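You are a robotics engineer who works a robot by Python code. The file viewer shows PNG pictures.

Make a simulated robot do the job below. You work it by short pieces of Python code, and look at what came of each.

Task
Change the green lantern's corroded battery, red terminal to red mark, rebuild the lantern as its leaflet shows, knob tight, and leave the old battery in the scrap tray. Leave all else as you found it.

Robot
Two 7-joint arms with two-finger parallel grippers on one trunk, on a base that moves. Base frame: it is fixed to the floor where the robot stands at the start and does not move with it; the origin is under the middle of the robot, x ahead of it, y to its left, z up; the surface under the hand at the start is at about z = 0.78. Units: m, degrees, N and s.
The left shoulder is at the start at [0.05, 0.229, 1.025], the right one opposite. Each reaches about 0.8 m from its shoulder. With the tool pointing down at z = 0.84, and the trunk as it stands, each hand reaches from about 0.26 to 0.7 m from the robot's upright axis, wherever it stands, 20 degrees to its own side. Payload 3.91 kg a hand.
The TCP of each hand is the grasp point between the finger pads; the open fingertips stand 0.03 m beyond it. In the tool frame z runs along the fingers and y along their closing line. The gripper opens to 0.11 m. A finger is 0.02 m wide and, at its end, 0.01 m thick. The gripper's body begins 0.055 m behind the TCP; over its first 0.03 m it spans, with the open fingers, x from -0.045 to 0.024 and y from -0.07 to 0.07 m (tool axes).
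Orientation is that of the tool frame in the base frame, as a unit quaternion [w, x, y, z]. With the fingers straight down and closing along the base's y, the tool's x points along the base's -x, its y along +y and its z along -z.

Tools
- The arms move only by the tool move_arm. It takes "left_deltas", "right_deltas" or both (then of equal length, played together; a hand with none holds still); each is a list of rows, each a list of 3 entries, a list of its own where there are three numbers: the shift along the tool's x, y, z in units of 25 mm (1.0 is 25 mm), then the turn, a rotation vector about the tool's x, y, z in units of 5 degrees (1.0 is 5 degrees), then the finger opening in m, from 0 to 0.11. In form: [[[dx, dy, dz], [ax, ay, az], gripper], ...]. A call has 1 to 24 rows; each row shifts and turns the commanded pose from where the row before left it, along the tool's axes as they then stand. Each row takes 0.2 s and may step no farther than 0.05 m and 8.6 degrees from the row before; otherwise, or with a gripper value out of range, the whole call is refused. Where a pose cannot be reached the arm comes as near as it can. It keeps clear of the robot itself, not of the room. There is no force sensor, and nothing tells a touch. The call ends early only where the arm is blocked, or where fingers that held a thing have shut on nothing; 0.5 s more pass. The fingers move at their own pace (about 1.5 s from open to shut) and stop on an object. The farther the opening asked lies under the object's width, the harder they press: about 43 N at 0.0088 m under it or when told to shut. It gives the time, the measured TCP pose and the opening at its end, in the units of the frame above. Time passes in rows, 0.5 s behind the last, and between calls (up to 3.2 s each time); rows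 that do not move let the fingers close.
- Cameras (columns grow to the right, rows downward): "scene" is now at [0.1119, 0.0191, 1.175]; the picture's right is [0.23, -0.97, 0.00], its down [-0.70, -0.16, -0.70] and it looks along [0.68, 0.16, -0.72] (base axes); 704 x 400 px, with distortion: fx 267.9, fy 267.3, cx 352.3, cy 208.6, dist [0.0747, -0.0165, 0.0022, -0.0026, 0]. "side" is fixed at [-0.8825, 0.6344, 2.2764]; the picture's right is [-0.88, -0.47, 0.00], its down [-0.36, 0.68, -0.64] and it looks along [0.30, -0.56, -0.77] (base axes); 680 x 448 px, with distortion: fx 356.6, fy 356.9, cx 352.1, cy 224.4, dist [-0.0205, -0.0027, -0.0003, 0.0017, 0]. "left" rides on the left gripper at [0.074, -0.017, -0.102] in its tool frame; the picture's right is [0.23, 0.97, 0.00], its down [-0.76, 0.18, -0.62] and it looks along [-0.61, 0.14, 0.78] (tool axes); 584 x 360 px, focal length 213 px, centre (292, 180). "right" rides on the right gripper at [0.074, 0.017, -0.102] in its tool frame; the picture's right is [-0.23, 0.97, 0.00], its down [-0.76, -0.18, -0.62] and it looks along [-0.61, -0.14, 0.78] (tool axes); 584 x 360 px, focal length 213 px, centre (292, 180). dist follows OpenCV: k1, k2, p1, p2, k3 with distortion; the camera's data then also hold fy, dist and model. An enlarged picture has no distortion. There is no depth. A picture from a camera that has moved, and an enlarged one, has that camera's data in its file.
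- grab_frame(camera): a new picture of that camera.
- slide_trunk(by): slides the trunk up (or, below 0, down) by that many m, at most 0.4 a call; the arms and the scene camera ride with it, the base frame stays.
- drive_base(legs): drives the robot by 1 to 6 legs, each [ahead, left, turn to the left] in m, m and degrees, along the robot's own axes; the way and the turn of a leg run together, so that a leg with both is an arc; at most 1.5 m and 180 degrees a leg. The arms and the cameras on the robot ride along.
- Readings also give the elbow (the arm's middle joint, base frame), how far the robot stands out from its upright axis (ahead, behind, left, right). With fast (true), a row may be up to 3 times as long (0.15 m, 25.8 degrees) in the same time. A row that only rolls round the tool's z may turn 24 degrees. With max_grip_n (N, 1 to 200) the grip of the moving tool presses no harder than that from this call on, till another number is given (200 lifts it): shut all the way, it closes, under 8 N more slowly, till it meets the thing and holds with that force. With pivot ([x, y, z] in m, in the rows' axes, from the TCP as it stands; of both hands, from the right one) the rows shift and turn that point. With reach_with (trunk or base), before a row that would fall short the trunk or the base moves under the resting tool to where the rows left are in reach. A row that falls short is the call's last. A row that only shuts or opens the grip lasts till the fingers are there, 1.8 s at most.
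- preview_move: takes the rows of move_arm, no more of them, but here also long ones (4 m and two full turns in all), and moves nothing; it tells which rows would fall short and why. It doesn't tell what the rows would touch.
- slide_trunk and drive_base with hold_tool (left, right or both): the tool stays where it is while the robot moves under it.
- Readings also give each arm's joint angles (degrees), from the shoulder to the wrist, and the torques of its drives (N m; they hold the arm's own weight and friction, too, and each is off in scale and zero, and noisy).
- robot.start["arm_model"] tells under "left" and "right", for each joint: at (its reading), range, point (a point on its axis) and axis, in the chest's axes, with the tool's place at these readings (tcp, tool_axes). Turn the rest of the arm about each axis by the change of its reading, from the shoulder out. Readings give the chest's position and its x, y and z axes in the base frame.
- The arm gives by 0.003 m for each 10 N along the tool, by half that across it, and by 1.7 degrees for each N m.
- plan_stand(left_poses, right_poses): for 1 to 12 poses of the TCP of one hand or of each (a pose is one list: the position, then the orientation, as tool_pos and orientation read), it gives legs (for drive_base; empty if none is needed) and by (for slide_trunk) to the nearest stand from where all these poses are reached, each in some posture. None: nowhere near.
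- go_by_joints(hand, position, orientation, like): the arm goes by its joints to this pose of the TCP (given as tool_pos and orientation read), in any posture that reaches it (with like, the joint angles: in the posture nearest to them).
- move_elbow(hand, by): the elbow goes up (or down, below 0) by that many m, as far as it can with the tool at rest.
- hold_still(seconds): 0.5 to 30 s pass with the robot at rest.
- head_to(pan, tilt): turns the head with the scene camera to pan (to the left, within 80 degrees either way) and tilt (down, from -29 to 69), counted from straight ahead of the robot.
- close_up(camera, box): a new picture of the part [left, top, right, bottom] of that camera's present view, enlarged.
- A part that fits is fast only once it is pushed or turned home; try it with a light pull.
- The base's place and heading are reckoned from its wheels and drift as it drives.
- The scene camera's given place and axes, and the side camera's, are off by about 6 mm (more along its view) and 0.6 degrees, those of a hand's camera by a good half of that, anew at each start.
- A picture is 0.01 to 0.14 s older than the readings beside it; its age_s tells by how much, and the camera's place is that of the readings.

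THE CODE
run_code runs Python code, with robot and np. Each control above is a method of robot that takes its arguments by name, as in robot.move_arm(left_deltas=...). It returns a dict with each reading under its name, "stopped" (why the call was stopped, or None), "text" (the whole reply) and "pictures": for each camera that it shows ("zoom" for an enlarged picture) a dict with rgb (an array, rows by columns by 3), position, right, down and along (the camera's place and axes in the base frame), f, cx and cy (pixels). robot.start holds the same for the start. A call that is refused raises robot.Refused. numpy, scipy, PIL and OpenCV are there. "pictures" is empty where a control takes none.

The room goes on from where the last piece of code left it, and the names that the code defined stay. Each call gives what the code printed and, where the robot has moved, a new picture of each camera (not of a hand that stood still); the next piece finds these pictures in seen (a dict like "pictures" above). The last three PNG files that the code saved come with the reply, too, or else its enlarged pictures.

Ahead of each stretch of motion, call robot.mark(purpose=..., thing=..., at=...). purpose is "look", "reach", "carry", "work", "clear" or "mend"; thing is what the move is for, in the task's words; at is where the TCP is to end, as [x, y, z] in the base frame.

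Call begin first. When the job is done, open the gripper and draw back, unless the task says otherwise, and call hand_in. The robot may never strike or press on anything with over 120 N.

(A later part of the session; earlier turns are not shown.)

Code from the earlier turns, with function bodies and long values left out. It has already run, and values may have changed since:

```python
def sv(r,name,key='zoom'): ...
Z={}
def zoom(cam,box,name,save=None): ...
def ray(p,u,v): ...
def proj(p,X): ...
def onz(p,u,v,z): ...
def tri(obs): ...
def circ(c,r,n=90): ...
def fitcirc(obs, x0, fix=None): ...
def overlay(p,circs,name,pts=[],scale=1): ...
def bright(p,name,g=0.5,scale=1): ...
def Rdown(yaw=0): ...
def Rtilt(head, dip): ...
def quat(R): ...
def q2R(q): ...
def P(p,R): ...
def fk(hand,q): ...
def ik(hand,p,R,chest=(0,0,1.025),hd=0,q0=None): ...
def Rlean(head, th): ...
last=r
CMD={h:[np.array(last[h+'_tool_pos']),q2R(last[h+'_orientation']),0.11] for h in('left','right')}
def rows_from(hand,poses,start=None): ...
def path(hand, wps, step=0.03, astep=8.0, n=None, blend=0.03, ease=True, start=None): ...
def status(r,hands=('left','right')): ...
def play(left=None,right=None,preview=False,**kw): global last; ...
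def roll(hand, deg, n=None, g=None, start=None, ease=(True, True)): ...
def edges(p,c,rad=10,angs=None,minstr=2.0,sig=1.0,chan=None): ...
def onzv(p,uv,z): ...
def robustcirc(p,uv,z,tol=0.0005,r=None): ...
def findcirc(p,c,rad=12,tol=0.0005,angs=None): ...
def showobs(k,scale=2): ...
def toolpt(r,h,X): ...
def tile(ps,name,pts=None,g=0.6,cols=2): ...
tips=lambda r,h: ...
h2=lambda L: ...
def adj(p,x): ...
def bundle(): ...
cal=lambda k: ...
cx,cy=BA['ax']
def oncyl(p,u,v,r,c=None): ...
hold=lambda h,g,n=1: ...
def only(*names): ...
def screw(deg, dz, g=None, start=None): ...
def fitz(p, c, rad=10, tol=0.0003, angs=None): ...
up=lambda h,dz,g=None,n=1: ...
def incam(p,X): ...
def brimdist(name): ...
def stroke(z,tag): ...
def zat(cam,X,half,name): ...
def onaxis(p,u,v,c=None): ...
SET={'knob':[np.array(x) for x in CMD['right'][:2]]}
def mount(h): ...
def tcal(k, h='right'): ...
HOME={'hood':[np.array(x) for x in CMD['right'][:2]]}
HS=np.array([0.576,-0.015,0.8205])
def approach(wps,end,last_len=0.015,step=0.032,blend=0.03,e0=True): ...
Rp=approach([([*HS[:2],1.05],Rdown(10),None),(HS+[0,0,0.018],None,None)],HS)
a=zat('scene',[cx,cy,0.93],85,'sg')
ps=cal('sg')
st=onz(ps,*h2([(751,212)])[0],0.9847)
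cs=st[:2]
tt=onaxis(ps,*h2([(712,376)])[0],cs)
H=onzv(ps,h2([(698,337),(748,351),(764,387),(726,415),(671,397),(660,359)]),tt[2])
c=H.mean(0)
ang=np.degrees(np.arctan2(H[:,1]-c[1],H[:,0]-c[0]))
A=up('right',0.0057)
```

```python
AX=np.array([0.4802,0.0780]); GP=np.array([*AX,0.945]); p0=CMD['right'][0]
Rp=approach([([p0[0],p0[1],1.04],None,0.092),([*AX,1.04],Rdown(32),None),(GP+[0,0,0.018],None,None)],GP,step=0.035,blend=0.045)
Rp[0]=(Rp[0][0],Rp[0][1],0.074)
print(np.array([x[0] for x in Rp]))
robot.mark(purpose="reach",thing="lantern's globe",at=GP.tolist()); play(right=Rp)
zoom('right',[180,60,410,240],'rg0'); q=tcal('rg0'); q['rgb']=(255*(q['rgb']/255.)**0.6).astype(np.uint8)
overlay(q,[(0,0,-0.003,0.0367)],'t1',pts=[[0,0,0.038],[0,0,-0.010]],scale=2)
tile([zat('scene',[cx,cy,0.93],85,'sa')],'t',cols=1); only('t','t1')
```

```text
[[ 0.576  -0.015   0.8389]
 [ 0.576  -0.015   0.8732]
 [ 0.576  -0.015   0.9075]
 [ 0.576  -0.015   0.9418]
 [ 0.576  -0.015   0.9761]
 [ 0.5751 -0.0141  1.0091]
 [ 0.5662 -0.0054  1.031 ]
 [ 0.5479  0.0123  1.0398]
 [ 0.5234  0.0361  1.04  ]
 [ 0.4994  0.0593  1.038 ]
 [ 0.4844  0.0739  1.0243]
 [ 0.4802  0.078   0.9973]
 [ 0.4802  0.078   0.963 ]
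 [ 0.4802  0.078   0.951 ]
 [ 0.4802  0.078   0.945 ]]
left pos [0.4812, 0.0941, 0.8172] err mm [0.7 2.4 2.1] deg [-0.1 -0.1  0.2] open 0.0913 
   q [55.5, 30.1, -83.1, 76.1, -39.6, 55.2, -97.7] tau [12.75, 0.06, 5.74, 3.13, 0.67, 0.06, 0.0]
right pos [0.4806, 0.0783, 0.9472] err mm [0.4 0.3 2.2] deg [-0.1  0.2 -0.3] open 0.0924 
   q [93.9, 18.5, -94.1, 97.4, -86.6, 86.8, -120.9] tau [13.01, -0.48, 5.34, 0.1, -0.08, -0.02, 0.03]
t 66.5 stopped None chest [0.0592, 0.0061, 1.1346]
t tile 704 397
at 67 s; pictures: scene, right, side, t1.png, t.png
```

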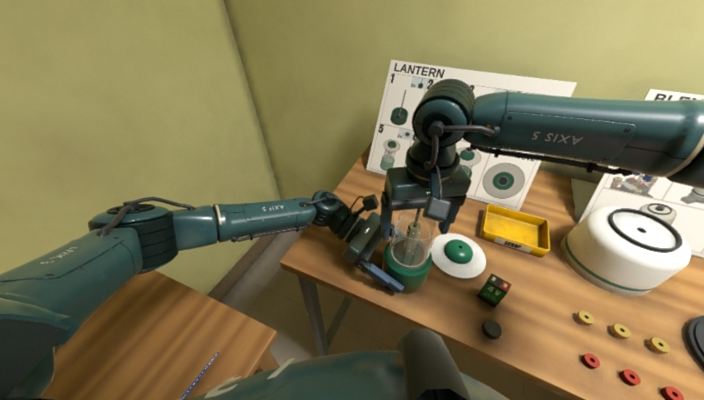

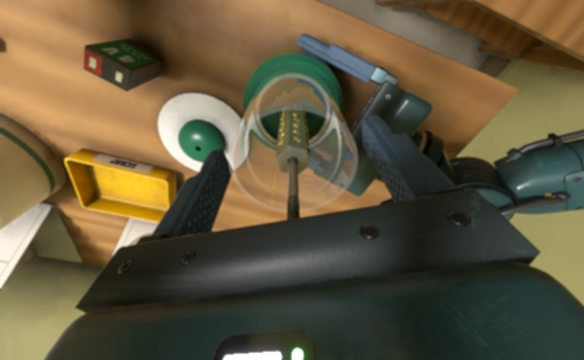

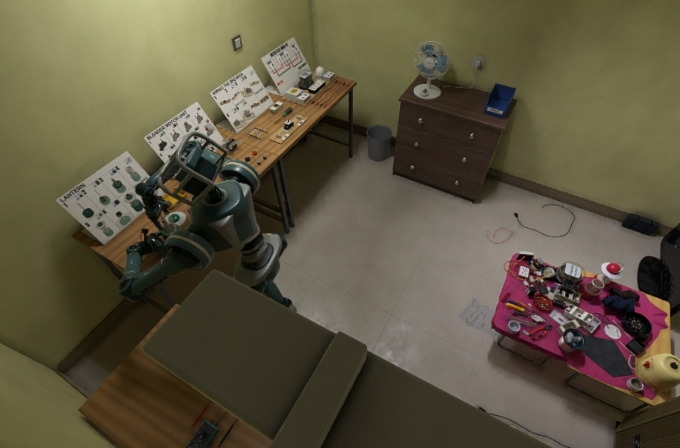

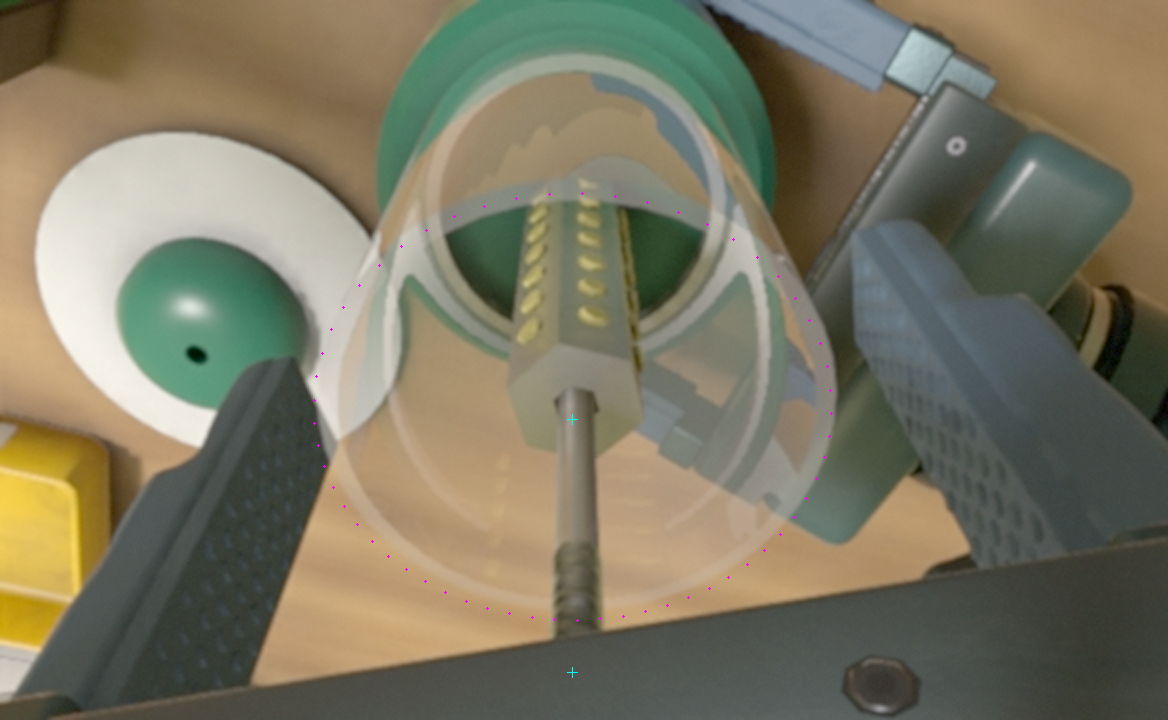

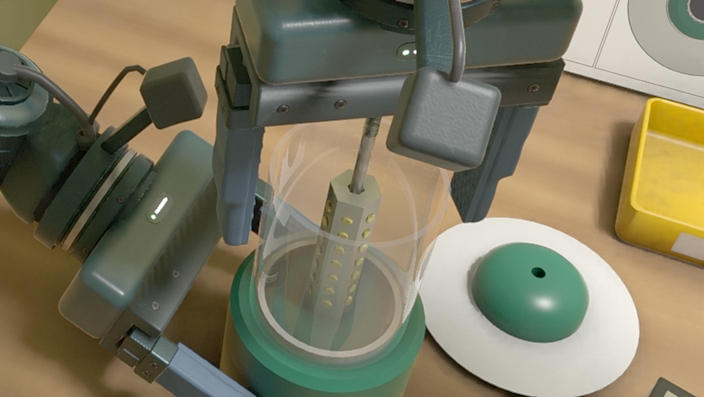

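```python
def T2B(d,h='right'): return CMD[h][1]@np.diag([-1.,1,-1])@np.array(d)
GP=GP+T2B([-0.0008,0.0005,0])
play(right=[(GP,CMD['right'][1],0.085),(GP,CMD['right'][1],0.0)],max_grip_n=15)
HOME['globe']=[np.array(x) for x in CMD['right'][:2]]
zoom('right',[170,35,420,235],'rg1')
if 0.065<last['right_opening']<0.078:
    robot.mark(purpose="carry",thing="lantern's globe",at=[0.678,0.045,0.87])
    play(right=path('right',[(GP+[0,0,0.145],None,None)],step=0.025))
    zoom('right',[170,35,420,235],'rg2'); zoom('left',[170,0,430,240],'lg')
    tile([zat('scene',[cx,cy,0.99],130,'sa'),Z['lg'],Z['rg1'],Z['rg2']],'t'); only('t')
```

```text
left pos [0.4812, 0.0941, 0.8172] err mm [0.7 2.4 2.1] deg [-0.1 -0.1  0.2] open 0.0913 
   q [55.5, 30.1, -83.1, 76.1, -39.6, 55.2, -97.7] tau [12.42, -0.62, 5.57, 2.6, 0.76, 0.12, -0.04]
right pos [0.4784, 0.0771, 0.9459] err mm [-0.9 -0.9  0.9] deg [-0.1  0.2 -0.4] open 0.0739 
   q [93.7, 18.4, -94.2, 97.6, -86.8, 86.7, -120.5] tau [13.51, 0.01, 4.97, 0.47, 0.02, 0.06, 0.04]
t 68.3 stopped None chest [0.0592, 0.0061, 1.1346]
left pos [0.4812, 0.0941, 0.8172] err mm [0.7 2.4 2.1] deg [-0.1 -0.1  0.2] open 0.0913 
   q [55.5, 30.1, -83.1, 76.1, -39.6, 55.2, -97.7] tau [12.95, -0.47, 5.36, 2.81, 0.61, 0.0, -0.01]
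right pos [0.4781, 0.0779, 1.0905] err mm [-1.2 -0.1  0.5] deg [-0.1  0.2 -0.3] open 0.0739 
   q [106.9, 16.8, -84.5, 91.1, -73.2, 100.0, -123.0] tau [13.73, 1.05, 5.16, -0.8, 0.07, 0.18, 0.02]
t 70.1 stopped None chest [0.0592, 0.0061, 1.1346]
t tile 704 397
at 70 s; pictures: scene, right, side, t.png
```

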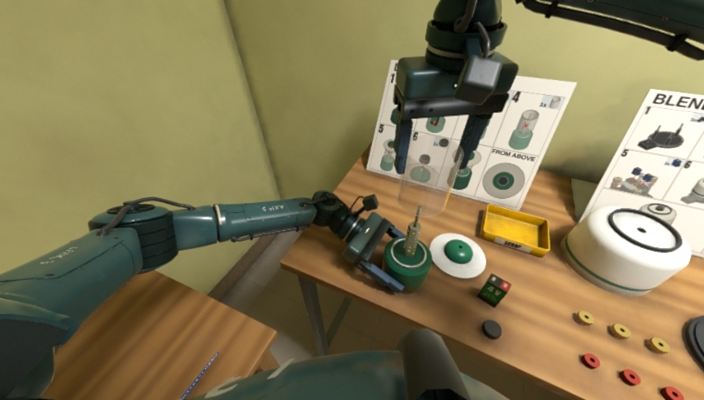

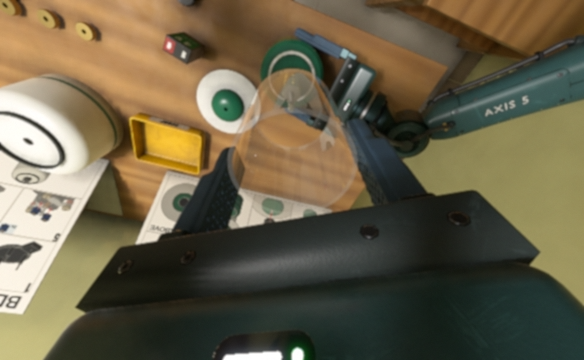

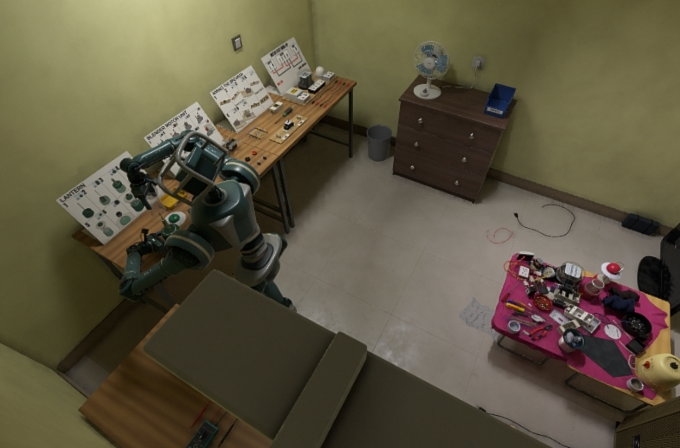

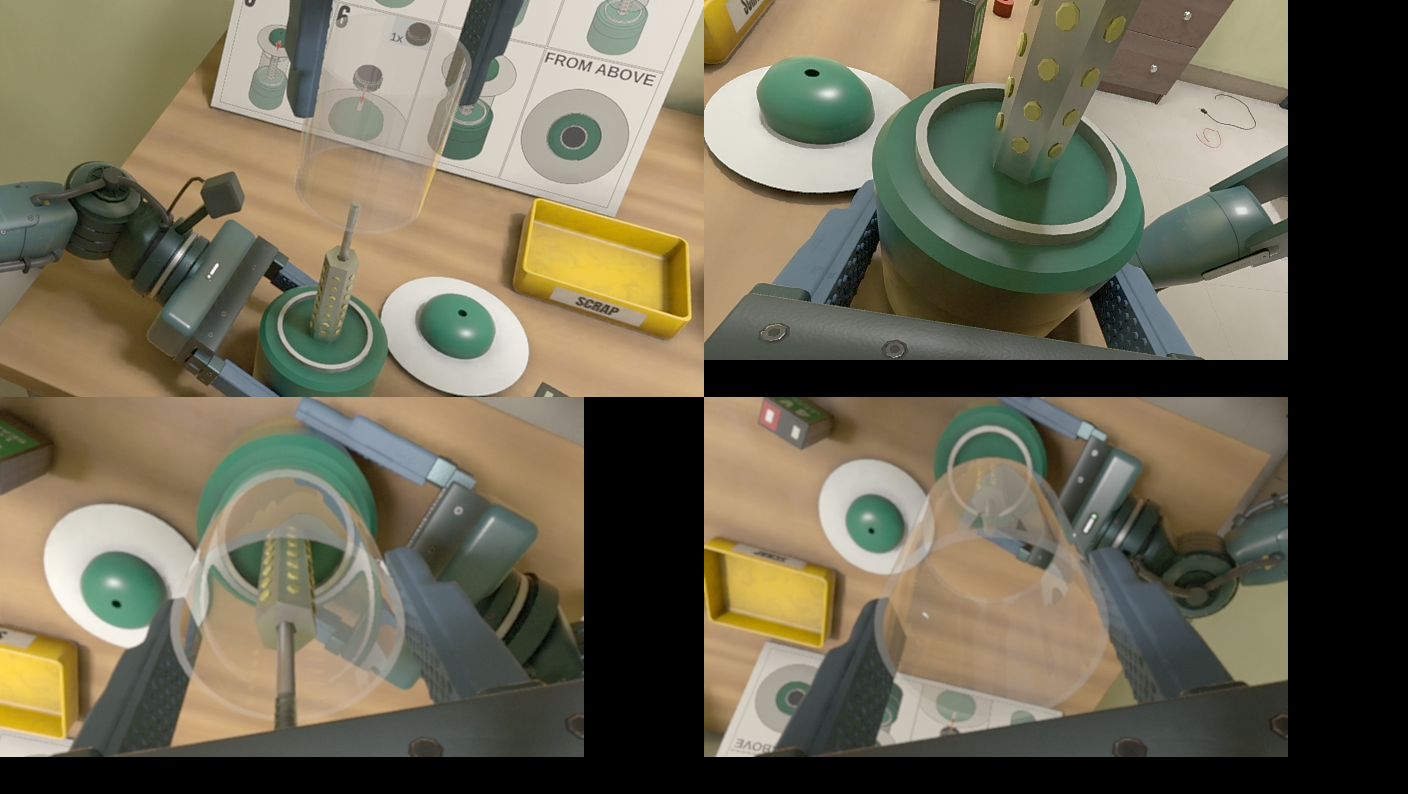

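```python
b=oncyl(cal('sa'),372,234,0.037,[0.4785,0.078]); print('globe bottom',b,'under TCP',1.0905-b[2])
print(fitz(tcal('rg2'),[0,0,-0.088,0.0368],rad=8,tol=0.0004))
print('tower foot',oncyl(cal('lg'),323,183,0.011,AX))
GS=np.array([0.678,0.045,0.7795+0.087]); 
Rp=approach([(GP+[0.07,-0.012,0.150],None,None),([*GS[:2],1.02],Rdown(25),None),(GS+[0,0,0.018],None,None)],GS,blend=0.045)
print(np.array([x[0] for x in Rp])); r=play(right=Rp,preview=True)
```

```text
globe bottom [0.4447 0.0631 1.0005] under TCP 0.08998081287242687
(array([-0.0002,  0.0003, -0.0914]), 38)
tower foot [0.4795 0.089  0.8559]
[[0.4945 0.0754 1.0911]
 [0.5239 0.0704 1.0927]
 [0.5517 0.0657 1.0883]
 [0.5806 0.0609 1.0765]
 [0.6079 0.0564 1.0608]
 [0.6345 0.0521 1.0453]
 [0.658  0.0483 1.0281]
 [0.6726 0.0459 1.0056]
 [0.678  0.045  0.9777]
 [0.678  0.045  0.9466]
 [0.678  0.045  0.9156]
 [0.678  0.045  0.8845]
 [0.678  0.045  0.8725]
 [0.678  0.045  0.8665]]
14 rows: every row is in reach
at 70 s; pictures: scene, side
```

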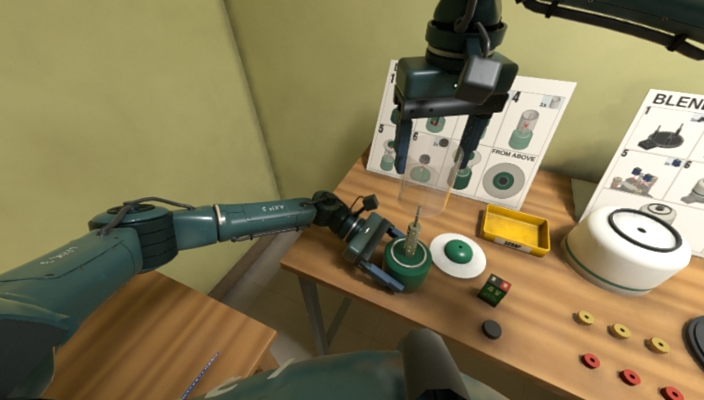

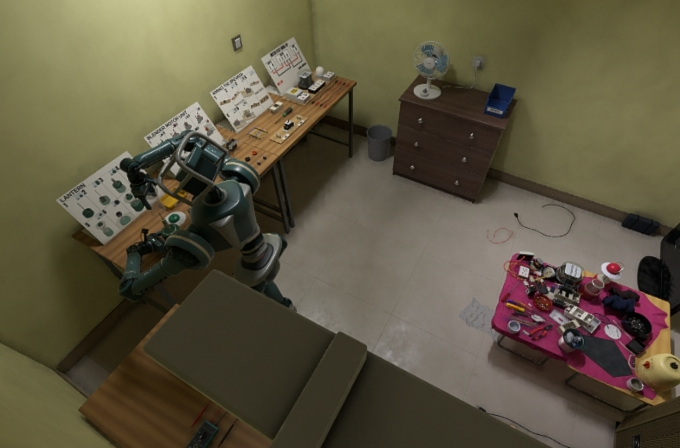

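```python
GS=np.array([0.678,0.045,0.8692])
Rp=approach([(GP+[0.07,-0.012,0.150],None,None),([*GS[:2],1.02],Rdown(25),None),(GS+[0,0,0.018],None,None)],GS,blend=0.045)
play(right=Rp); zoom('right',[170,35,420,235],'rg3')
tile([zat('scene',GS-[0,0,0.06],60,'sa'),zat('left',GS-[0,0,0.06],110,'la'),Z['rg2'],Z['rg3']],'t'); only('t')
```

```text
left pos [0.4812, 0.0941, 0.8172] err mm [0.7 2.4 2.1] deg [-0.1 -0.1  0.2] open 0.0913 
   q [55.5, 30.1, -83.1, 76.1, -39.6, 55.2, -97.7] tau [12.61, -0.96, 5.95, 2.31, 0.67, 0.19, -0.06]
right pos [0.6772, 0.0437, 0.8712] err mm [-0.8 -1.3  2. ] deg [-0.   0.1 -0.3] open 0.0739 
   q [84.2, 6.8, -94.6, 41.3, -89.9, 82.3, -157.9] tau [16.73, -0.84, 3.03, 0.66, -0.03, -0.04, 0.08]
t 73.2 stopped None chest [0.0592, 0.006, 1.1346]
t tile 704 397
at 73 s; pictures: scene, right, side, t.png
```

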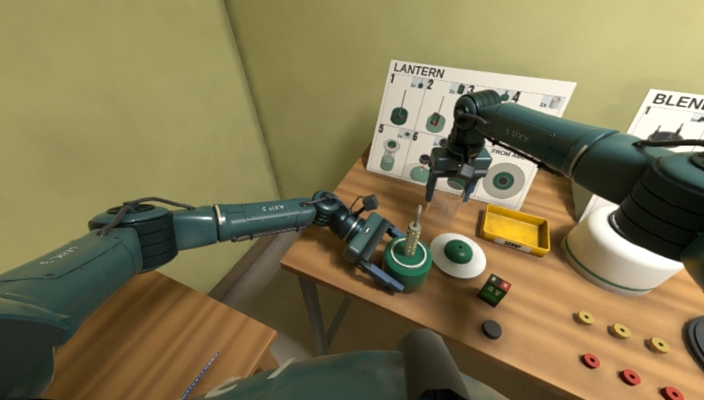

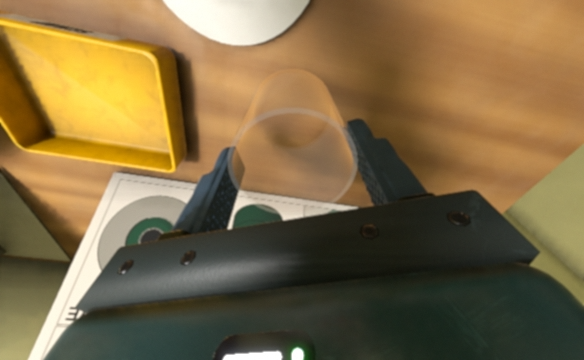

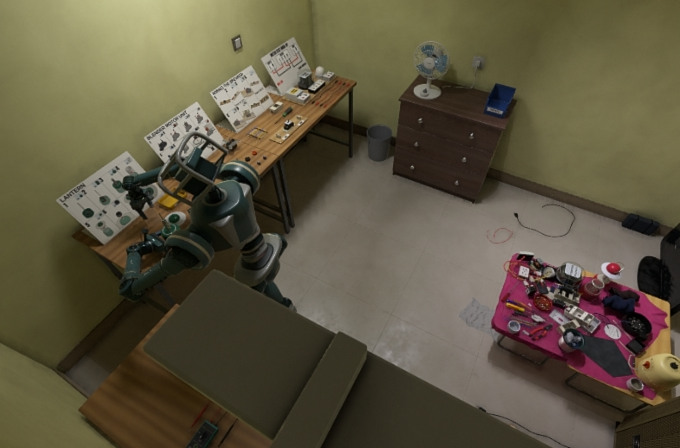

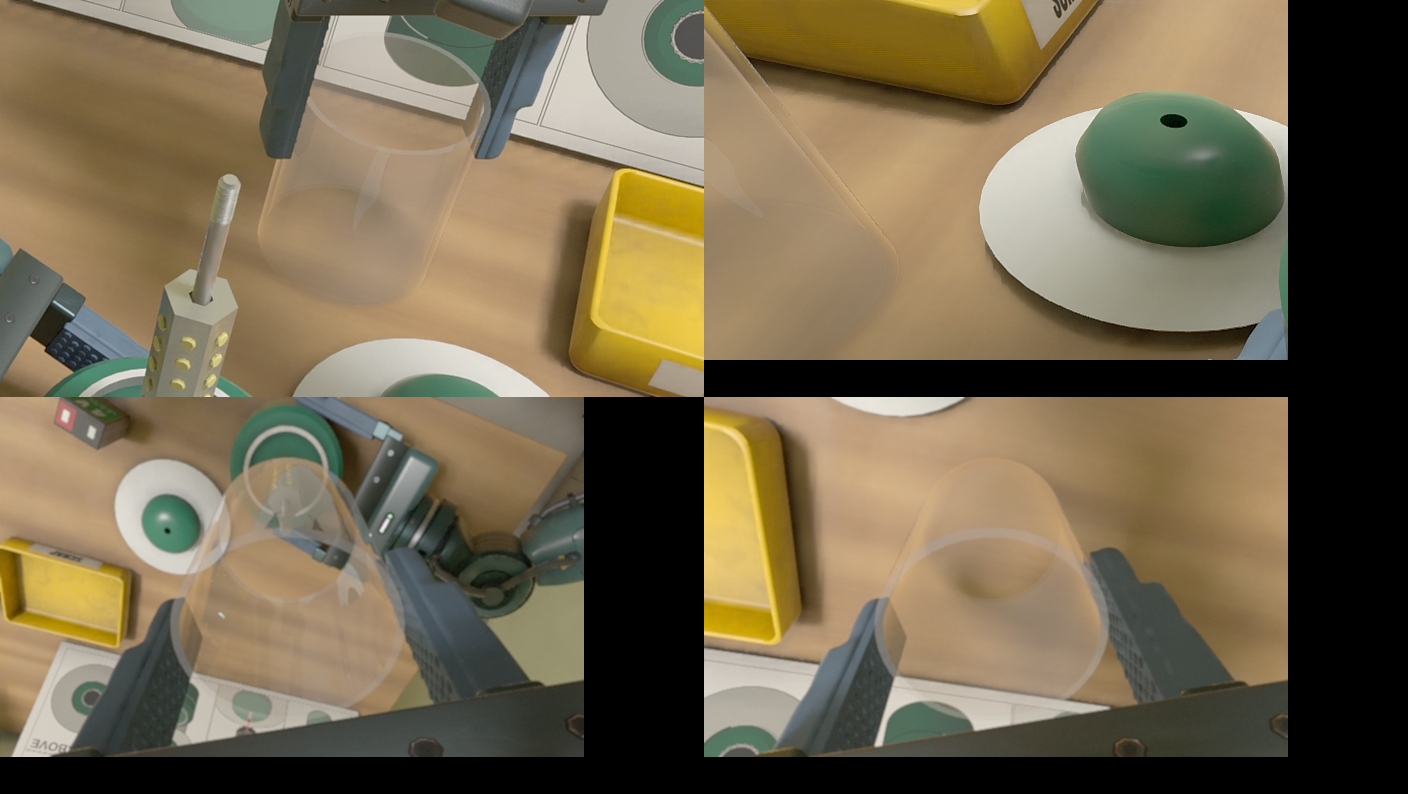

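```python
robot.mark(purpose="clear",thing="lantern's globe",at=GS.tolist())
A=up('right',-0.001); play(right=A+[(A[0][0],A[0][1],0.094)])
SET['globe']=[np.array(x) for x in CMD['right'][:2]]; zoom('right',[170,35,420,235],'rg4')
CP=np.array([0.4800,0.0783,0.940]); p0=CMD['right'][0]
Rp=approach([(p0+[0,0,0.075],None,None),([0.56,0.066,1.04],Rdown(31.5),0.04),([*CP[:2],1.04],None,None),(CP+[0,0,0.018],None,None)],CP,step=0.033,blend=0.04)
print(np.array([[*x[0],x[2]] for x in Rp]))
robot.mark(purpose="reach",thing="lantern's LED cover",at=CP.tolist()); play(right=Rp)
zoom('right',[215,40,385,215],'rc0'); q=tcal('rc0'); q['rgb']=(255*(q['rgb']/255.)**0.6).astype(np.uint8)
print(fitz(tcal('rc0'),[0,0,-0.091,0.046],rad=8,tol=0.0004))
overlay(q,[(0,0,-0.091,0.046),(0,0,-0.0065,0.011)],'t1',pts=[[0,0,-0.0065]],scale=2)
tile([zat('scene',[cx,cy,0.93],85,'sa'),Z['rg4']],'t'); only('t','t1')
```

```text
left pos [0.4812, 0.0941, 0.8172] err mm [0.7 2.4 2.1] deg [-0.1 -0.1  0.2] open 0.0913 
   q [55.5, 30.1, -83.1, 76.1, -39.6, 55.2, -97.7] tau [12.3, -0.52, 6.15, 2.42, 0.75, 0.23, -0.11]
right pos [0.6785, 0.0432, 0.87] err mm [ 0.5 -1.8  1.8] deg [-0.1  0.1 -0.2] open 0.0937 
   q [84.1, 6.7, -94.7, 41.2, -89.9, 82.2, -158.0] tau [17.1, -0.01, 3.14, 0.92, 0.01, 0.03, 0.07]
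t 73.9 stopped None chest [0.0592, 0.0061, 1.1346]
[[0.678  0.045  0.8839 0.094 ]
 [0.6775 0.0451 0.9147 0.094 ]
 [0.6695 0.0465 0.9418 0.04  ]
 [0.6514 0.0497 0.9649 0.04  ]
 [0.6274 0.054  0.9847 0.04  ]
 [0.6033 0.0583 1.0044 0.04  ]
 [0.579  0.0626 1.0233 0.04  ]
 [0.5523 0.067  1.0355 0.04  ]
 [0.5229 0.0717 1.04   0.04  ]
 [0.4968 0.0757 1.0351 0.04  ]
 [0.4827 0.0779 1.018  0.04  ]
 [0.48   0.0783 0.9894 0.04  ]
 [0.48   0.0783 0.958  0.04  ]
 [0.48   0.0783 0.946  0.04  ]
 [0.48   0.0783 0.94   0.04  ]]
left pos [0.4812, 0.0941, 0.8172] err mm [0.7 2.4 2.1] deg [-0.1 -0.1  0.3] open 0.0913 
   q [55.6, 30.2, -83.1, 76.3, -39.6, 55.2, -97.6] tau [13.06, -0.61, 5.64, 2.37, 0.75, 0.31, 0.04]
right pos [0.4813, 0.0788, 0.941] err mm [1.3 0.5 1. ] deg [-0.1  0.1 -0.6] open 0.0485 
   q [93.6, 18.2, -94.8, 97.2, -87.1, 86.1, -120.1] tau [13.25, 0.11, 5.29, 0.7, 0.05, 0.12, 0.14]
t 77.4 stopped None chest [0.0597, 0.0075, 1.1349]
(array([-0.001 ,  0.0006, -0.0924]), 44)
t tile 704 397
at 77 s; pictures: scene, right, side, t1.png, t.png
```

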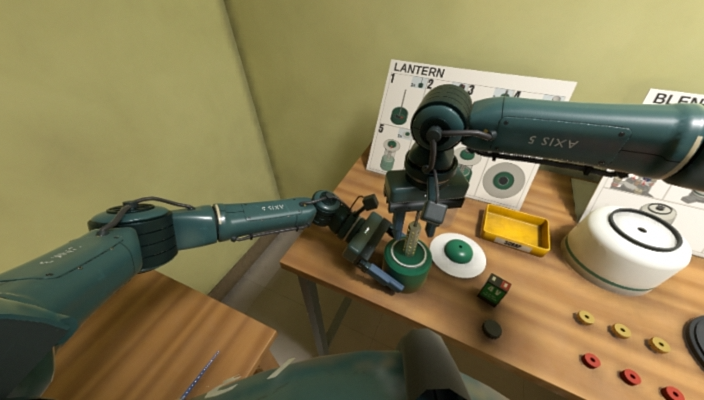

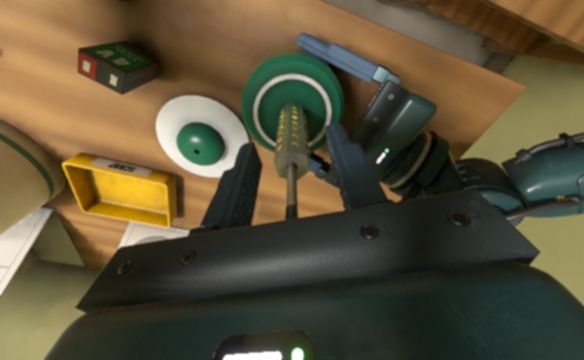

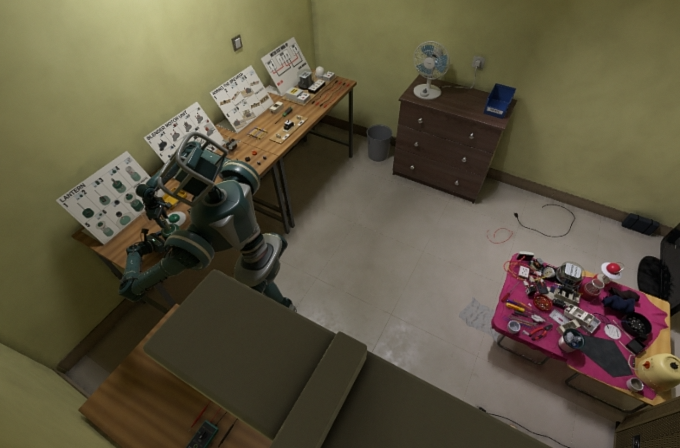

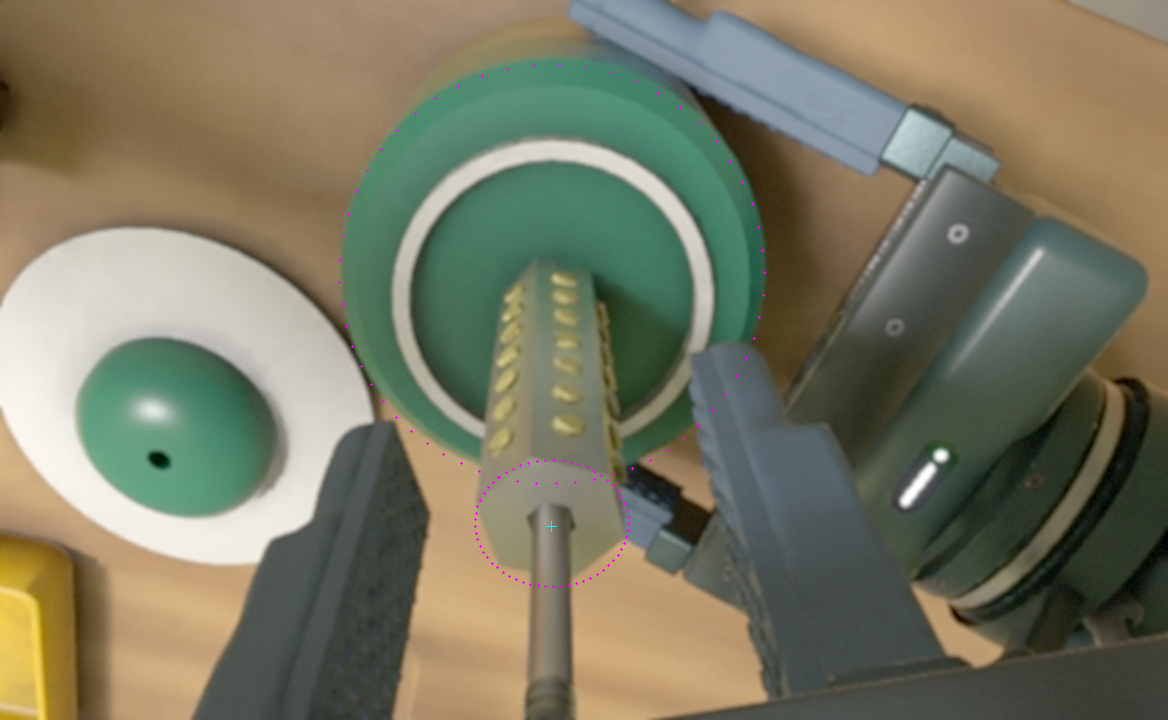

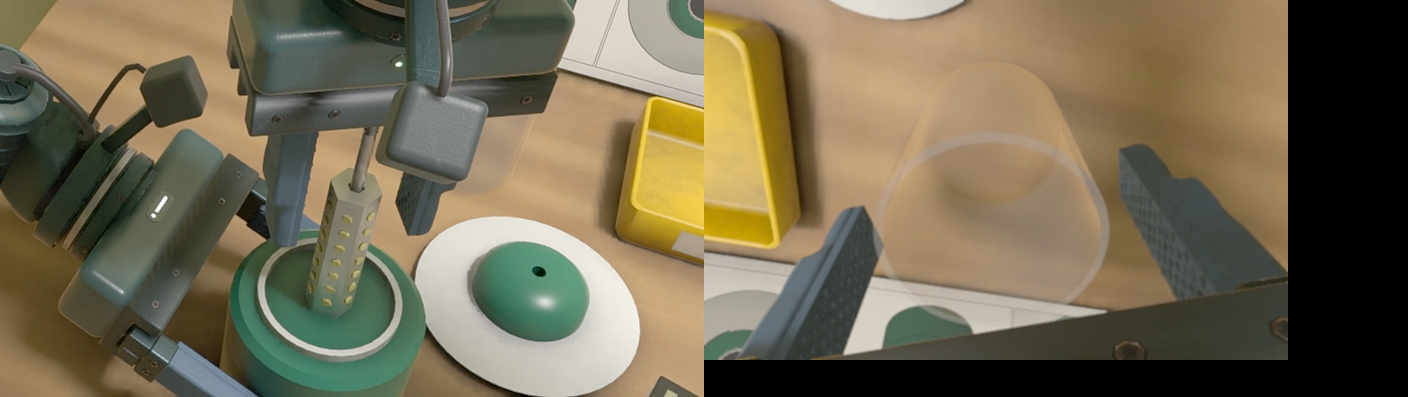

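```python
CP=CP+T2B([-0.0005,0.0002,0])
play(right=[(CP,CMD['right'][1],0.035),(CP,CMD['right'][1],0.0)],max_grip_n=35)
HOME['cover']=[np.array(x) for x in CMD['right'][:2]]
zoom('right',[215,40,385,215],'rc1'); zoom('left',[170,0,430,240],'lc1')
if 0.015<last['right_opening']<0.025:
    robot.mark(purpose="carry",thing="lantern's LED cover",at=[0.61,0.125,0.9])
    play(right=path('right',[(CP+[0,0,0.025],None,None)],n=3))
    zoom('right',[215,40,385,215],'rc2'); zoom('left',[170,0,430,240],'lc2')
    for k in('rc1','rc2'): print(fitz(tcal(k),[0,0,-0.091,0.046],rad=8,tol=0.0004))
    tile([zat('scene',[cx,cy,0.85],70,'sa'),Z['lc2'],Z['rc1'],Z['rc2']],'t'); only('t')
```

```text
left pos [0.4812, 0.0941, 0.8172] err mm [0.7 2.4 2.1] deg [-0.1 -0.1  0.2] open 0.0913 
   q [55.6, 30.2, -83.1, 76.2, -39.6, 55.2, -97.6] tau [12.86, -0.52, 5.49, 3.03, 0.63, 0.11, 0.04]
right pos [0.481, 0.0782, 0.9411] err mm [ 1.5 -0.   1.1] deg [-0.1  0.1 -0.6] open 0.0198 
   q [93.5, 18.3, -94.8, 97.5, -87.2, 86.1, -119.9] tau [13.51, 0.34, 5.77, 0.65, 0.06, 0.05, 0.01]
t 78.7 stopped None chest [0.0596, 0.0075, 1.1349]
left pos [0.4812, 0.0941, 0.8172] err mm [0.7 2.4 2.1] deg [-0.1 -0.1  0.3] open 0.0913 
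   q [55.6, 30.2, -83.1, 76.3, -39.6, 55.2, -97.6] tau [12.99, -0.49, 5.75, 2.66, 0.65, 0.12, 0.05]
right pos [0.4792, 0.0774, 0.9657] err mm [-0.3 -0.8  0.7] deg [-0.1  0.1 -0.6] open 0.0196 
   q [95.8, 18.5, -92.9, 97.6, -84.8, 88.5, -119.9] tau [13.51, 0.14, 6.02, -0.37, 0.1, 0.18, -0.03]
t 79.7 stopped None chest [0.0597, 0.0075, 1.1349]
(array([-0.0002,  0.0003, -0.0919]), 42)
(array([-0.0001,  0.0003, -0.092 ]), 44)
t tile 704 397
at 80 s; pictures: scene, right, side, t.png
```

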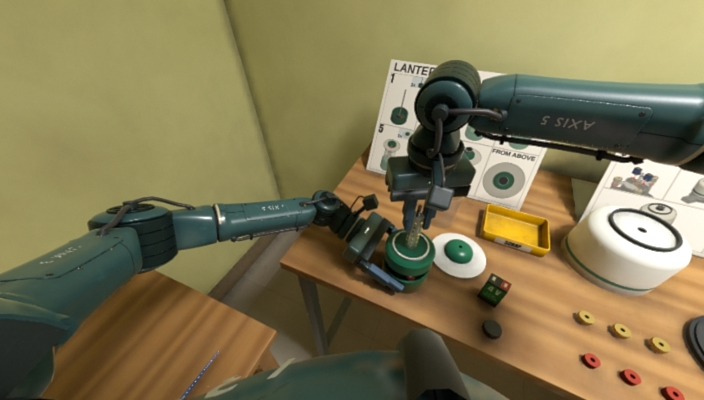

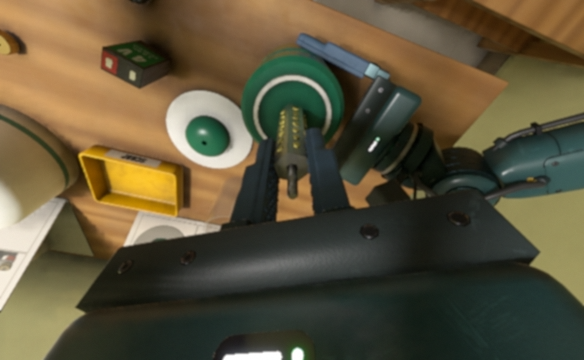

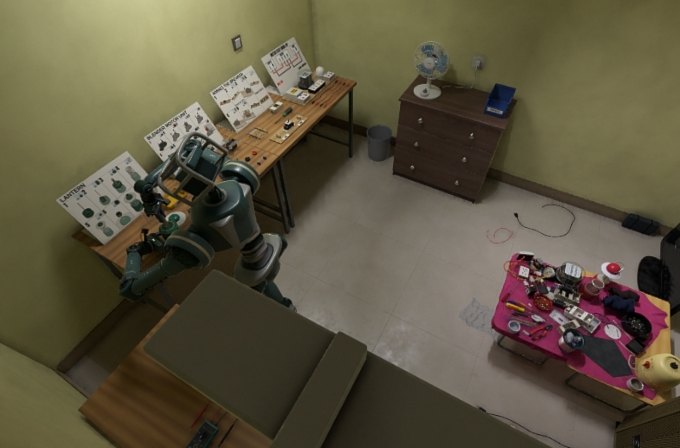

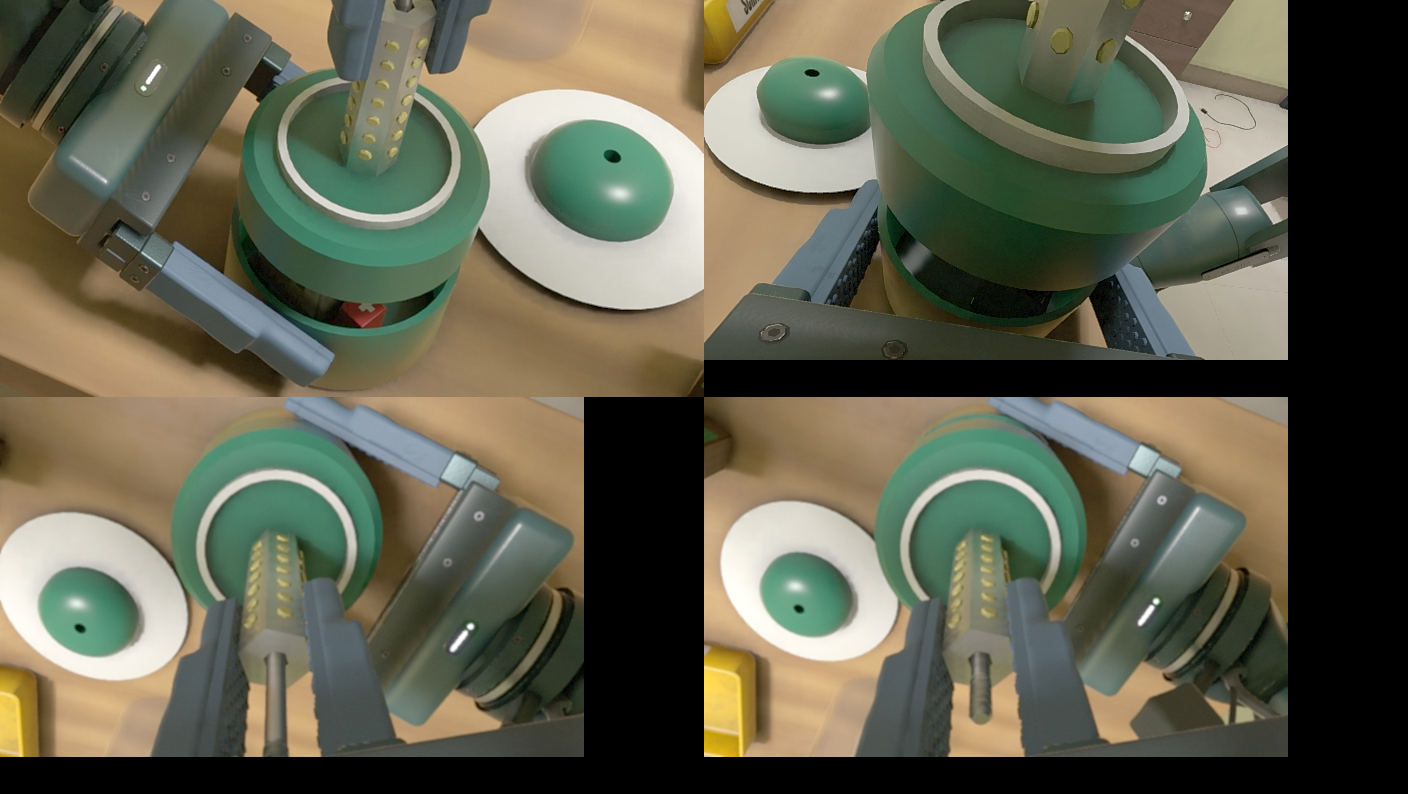

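```python
play(right=path('right',[(CP+[0,0,0.178],None,None)],step=0.025))
zoom('right',[215,40,385,215],'rc3'); print(fitz(tcal('rc3'),[0,0,-0.091,0.046],rad=8,tol=0.0004))
zoom('left',[205,90,405,250],'lb0'); zat('scene',[cx,cy,0.82],50,'sb0'); zat('scene',[cx,cy,1.0],70,'scv'); zat('side',[cx,cy,0.95],57,'dcv')
bright(Z['lb0'],'t1',0.5,2); bright(Z['sb0'],'t2',0.5,2); tile([Z['scv'],Z['dcv']],'t'); only('t','t1','t2')
```

```text
left pos [0.4813, 0.0941, 0.8172] err mm [0.8 2.4 2.1] deg [-0.1 -0.1  0.2] open 0.0913 
   q [55.6, 30.2, -83.1, 76.2, -39.6, 55.2, -97.6] tau [12.84, -0.2, 5.44, 3.27, 0.56, 0.0, -0.02]
right pos [0.4797, 0.0789, 1.1197] err mm [0.2 0.7 1.7] deg [-0.2 -0.1 -0.5] open 0.0196 
   q [108.8, 15.6, -82.0, 87.9, -72.0, 103.5, -123.2] tau [13.32, 0.88, 4.97, -0.84, 0.02, 0.11, 0.05]
t 81.7 stopped None chest [0.0596, 0.0075, 1.1349]
(array([-0.    ,  0.0002, -0.0919]), 46)
t tile 704 449
at 82 s; pictures: scene, right, side, t1.png, t2.png, t.png
```

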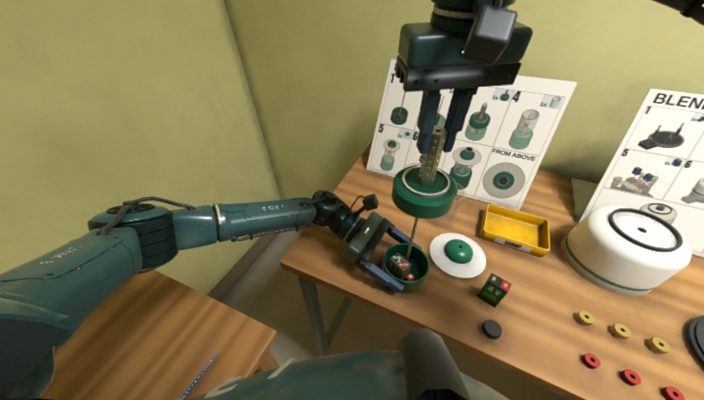

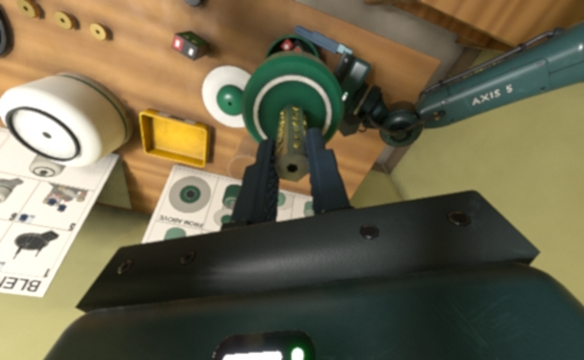

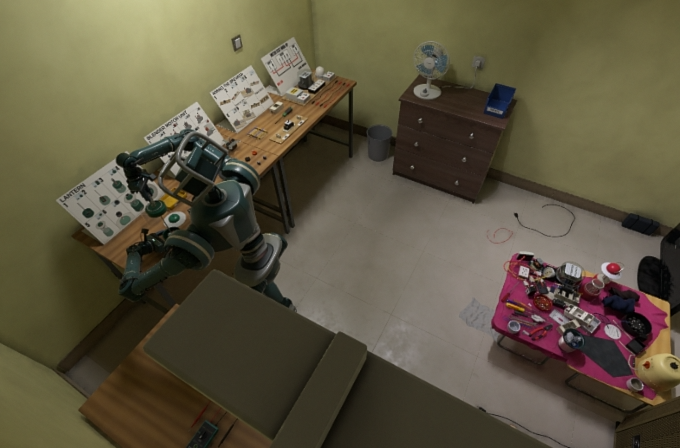

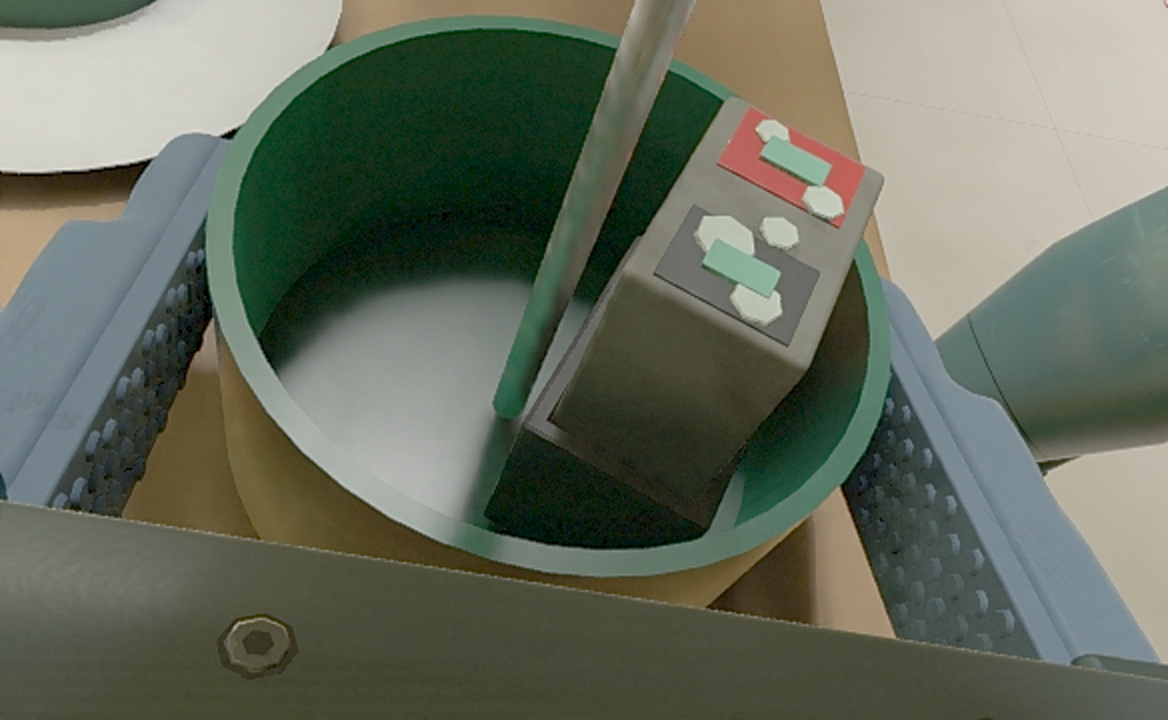

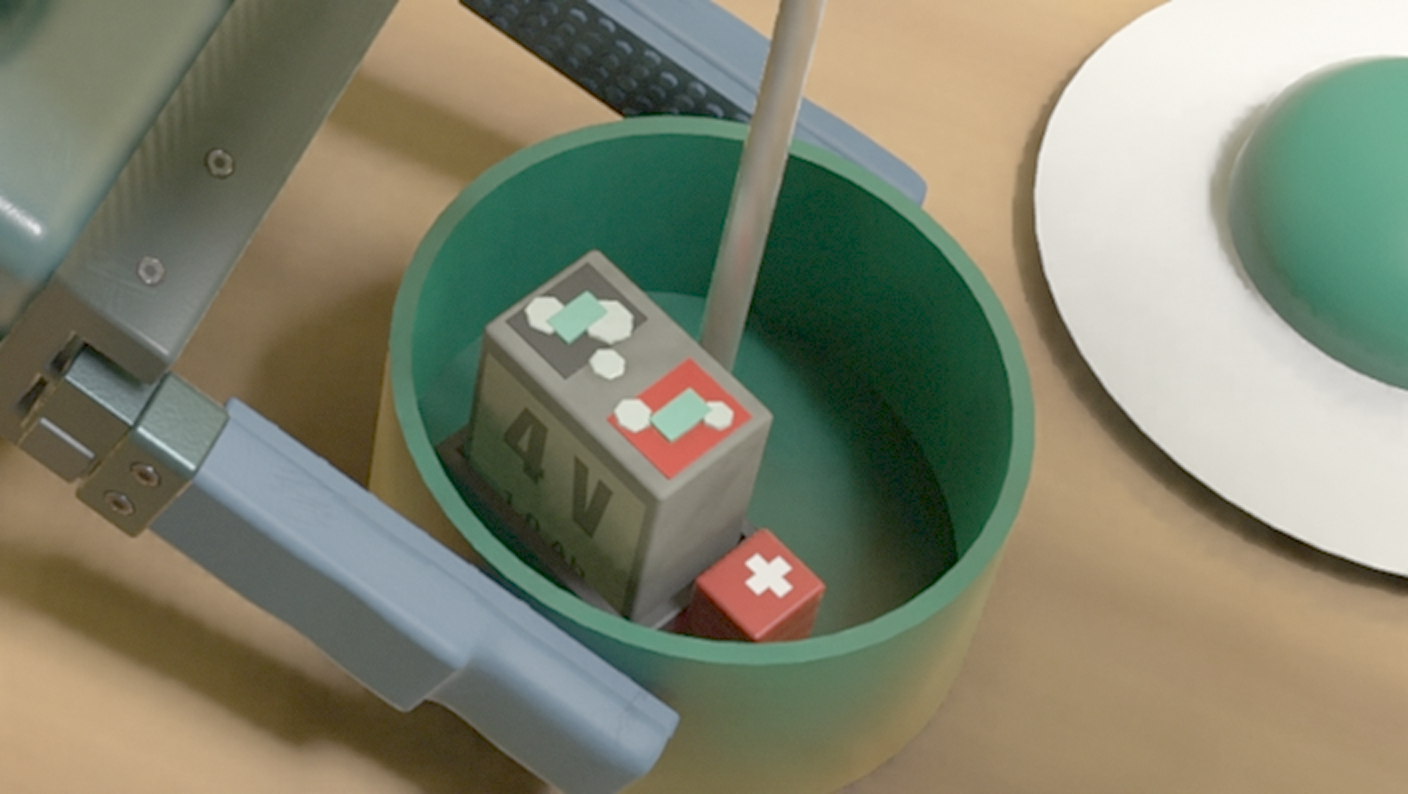

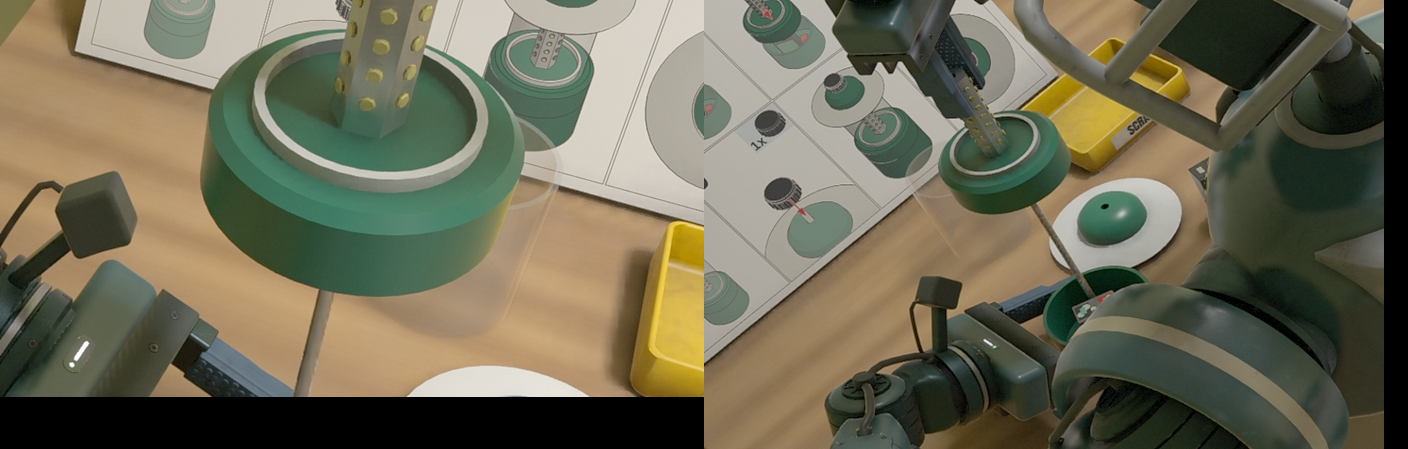

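```python
b=oncyl(cal('scv'),378,296,0.046,[0.4797,0.0785]); print('cover bottom',b,'under TCP',1.119-b[2])
OB={}
for k,a,b_ in [('A',(731,96),(772,415)),('B',(884,174),(660,502)),('C',(810,369),(485,328)),('D',(620,272),(594,250)),('red',(797,159),(681,413)),('blk',(743,265),(578,315))]:
    OB[k],e=tri([(cal('lb0'),*h2([a])[0]),(cal('sb0'),*h2([b_])[0])]); print(k,OB[k],e)
for k in('lb0','sb0'): print(k,'rim',fitz(cal(k),[*AX,0.825,0.046],rad=8,tol=0.0003),fitz(cal(k),[*AX,0.825,0.043],rad=6,tol=0.0003))
CS=np.array([0.622,0.135,0.900]); p0=CMD['right'][0]
Rp=approach([(p0+[0.085,0.034,0.004],None,None),([*CS[:2],1.07],Rdown(25),None),(CS+[0,0,0.018],None,None)],CS,blend=0.04)
print(np.array([x[0] for x in Rp])); r=play(right=Rp,preview=True)
if 'every row' in r['text']:
    robot.mark(purpose="carry",thing="lantern's LED cover",at=CS.tolist()); play(right=Rp)
    zoom('right',[215,40,385,215],'rc4'); print(fitz(tcal('rc4'),[0,0,-0.091,0.046],rad=8,tol=0.0004))
    tile([zat('scene',CS-[0,0,0.1],50,'sa'),zat('left',CS-[0.03,0,0.11],90,'la')],'t'); only('t')
```

```text
cover bottom [0.4375 0.0602 1.0047] under TCP 0.11428567704216652
A [0.4645 0.0671 0.8453] [0.0003, 0.0003]
B [0.4457 0.0764 0.845 ] [0.0008, 0.0008]
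C [0.461  0.1069 0.8459] [0.0006, 0.0006]
D [0.4802 0.0974 0.8456] [0.0006, 0.0006]
red [0.4585 0.0782 0.8471] [0.0004, 0.0004]
blk [0.4674 0.0958 0.8475] [0.0005, 0.0005]
lb0 rim (array([0.4798, 0.0753, 0.8237]), 50) (array([0.4797, 0.075 , 0.8235]), 51)
sb0 rim (array([0.4815, 0.0784, 0.8241]), 57) (array([0.4827, 0.0785, 0.8226]), 59)
[[0.4938 0.0839 1.1187]
 [0.5225 0.0954 1.12  ]
 [0.5502 0.1065 1.1186]
 [0.5755 0.1166 1.109 ]
 [0.598  0.1255 1.0914]
 [0.614  0.1318 1.0685]
 [0.6214 0.1348 1.0413]
 [0.622  0.135  1.0107]
 [0.622  0.135  0.9798]
 [0.622  0.135  0.9489]
 [0.622  0.135  0.918 ]
 [0.622  0.135  0.906 ]
 [0.622  0.135  0.9   ]]
13 rows: every row is in reach
left pos [0.4812, 0.0941, 0.8172] err mm [0.7 2.4 2.1] deg [-0.1 -0.1  0.2] open 0.0913 
   q [55.5, 30.2, -83.1, 76.2, -39.6, 55.2, -97.7] tau [12.94, -0.59, 5.67, 3.0, 0.58, 0.14, 0.04]
right pos [0.6231, 0.1343, 0.9013] err mm [ 1.1 -0.7  1.3] deg [-0.1  0.1 -0.3] open 0.0196 
   q [88.6, -2.4, -98.4, 44.3, -84.9, 83.3, -146.2] tau [17.26, -0.51, 3.53, 0.18, -0.08, -0.04, 0.09]
t 84.5 stopped None chest [0.0586, 0.006, 1.1338]
(array([ 0.    ,  0.0003, -0.0921]), 46)
t tile 704 397
at 85 s; pictures: scene, right, side, t.png
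```

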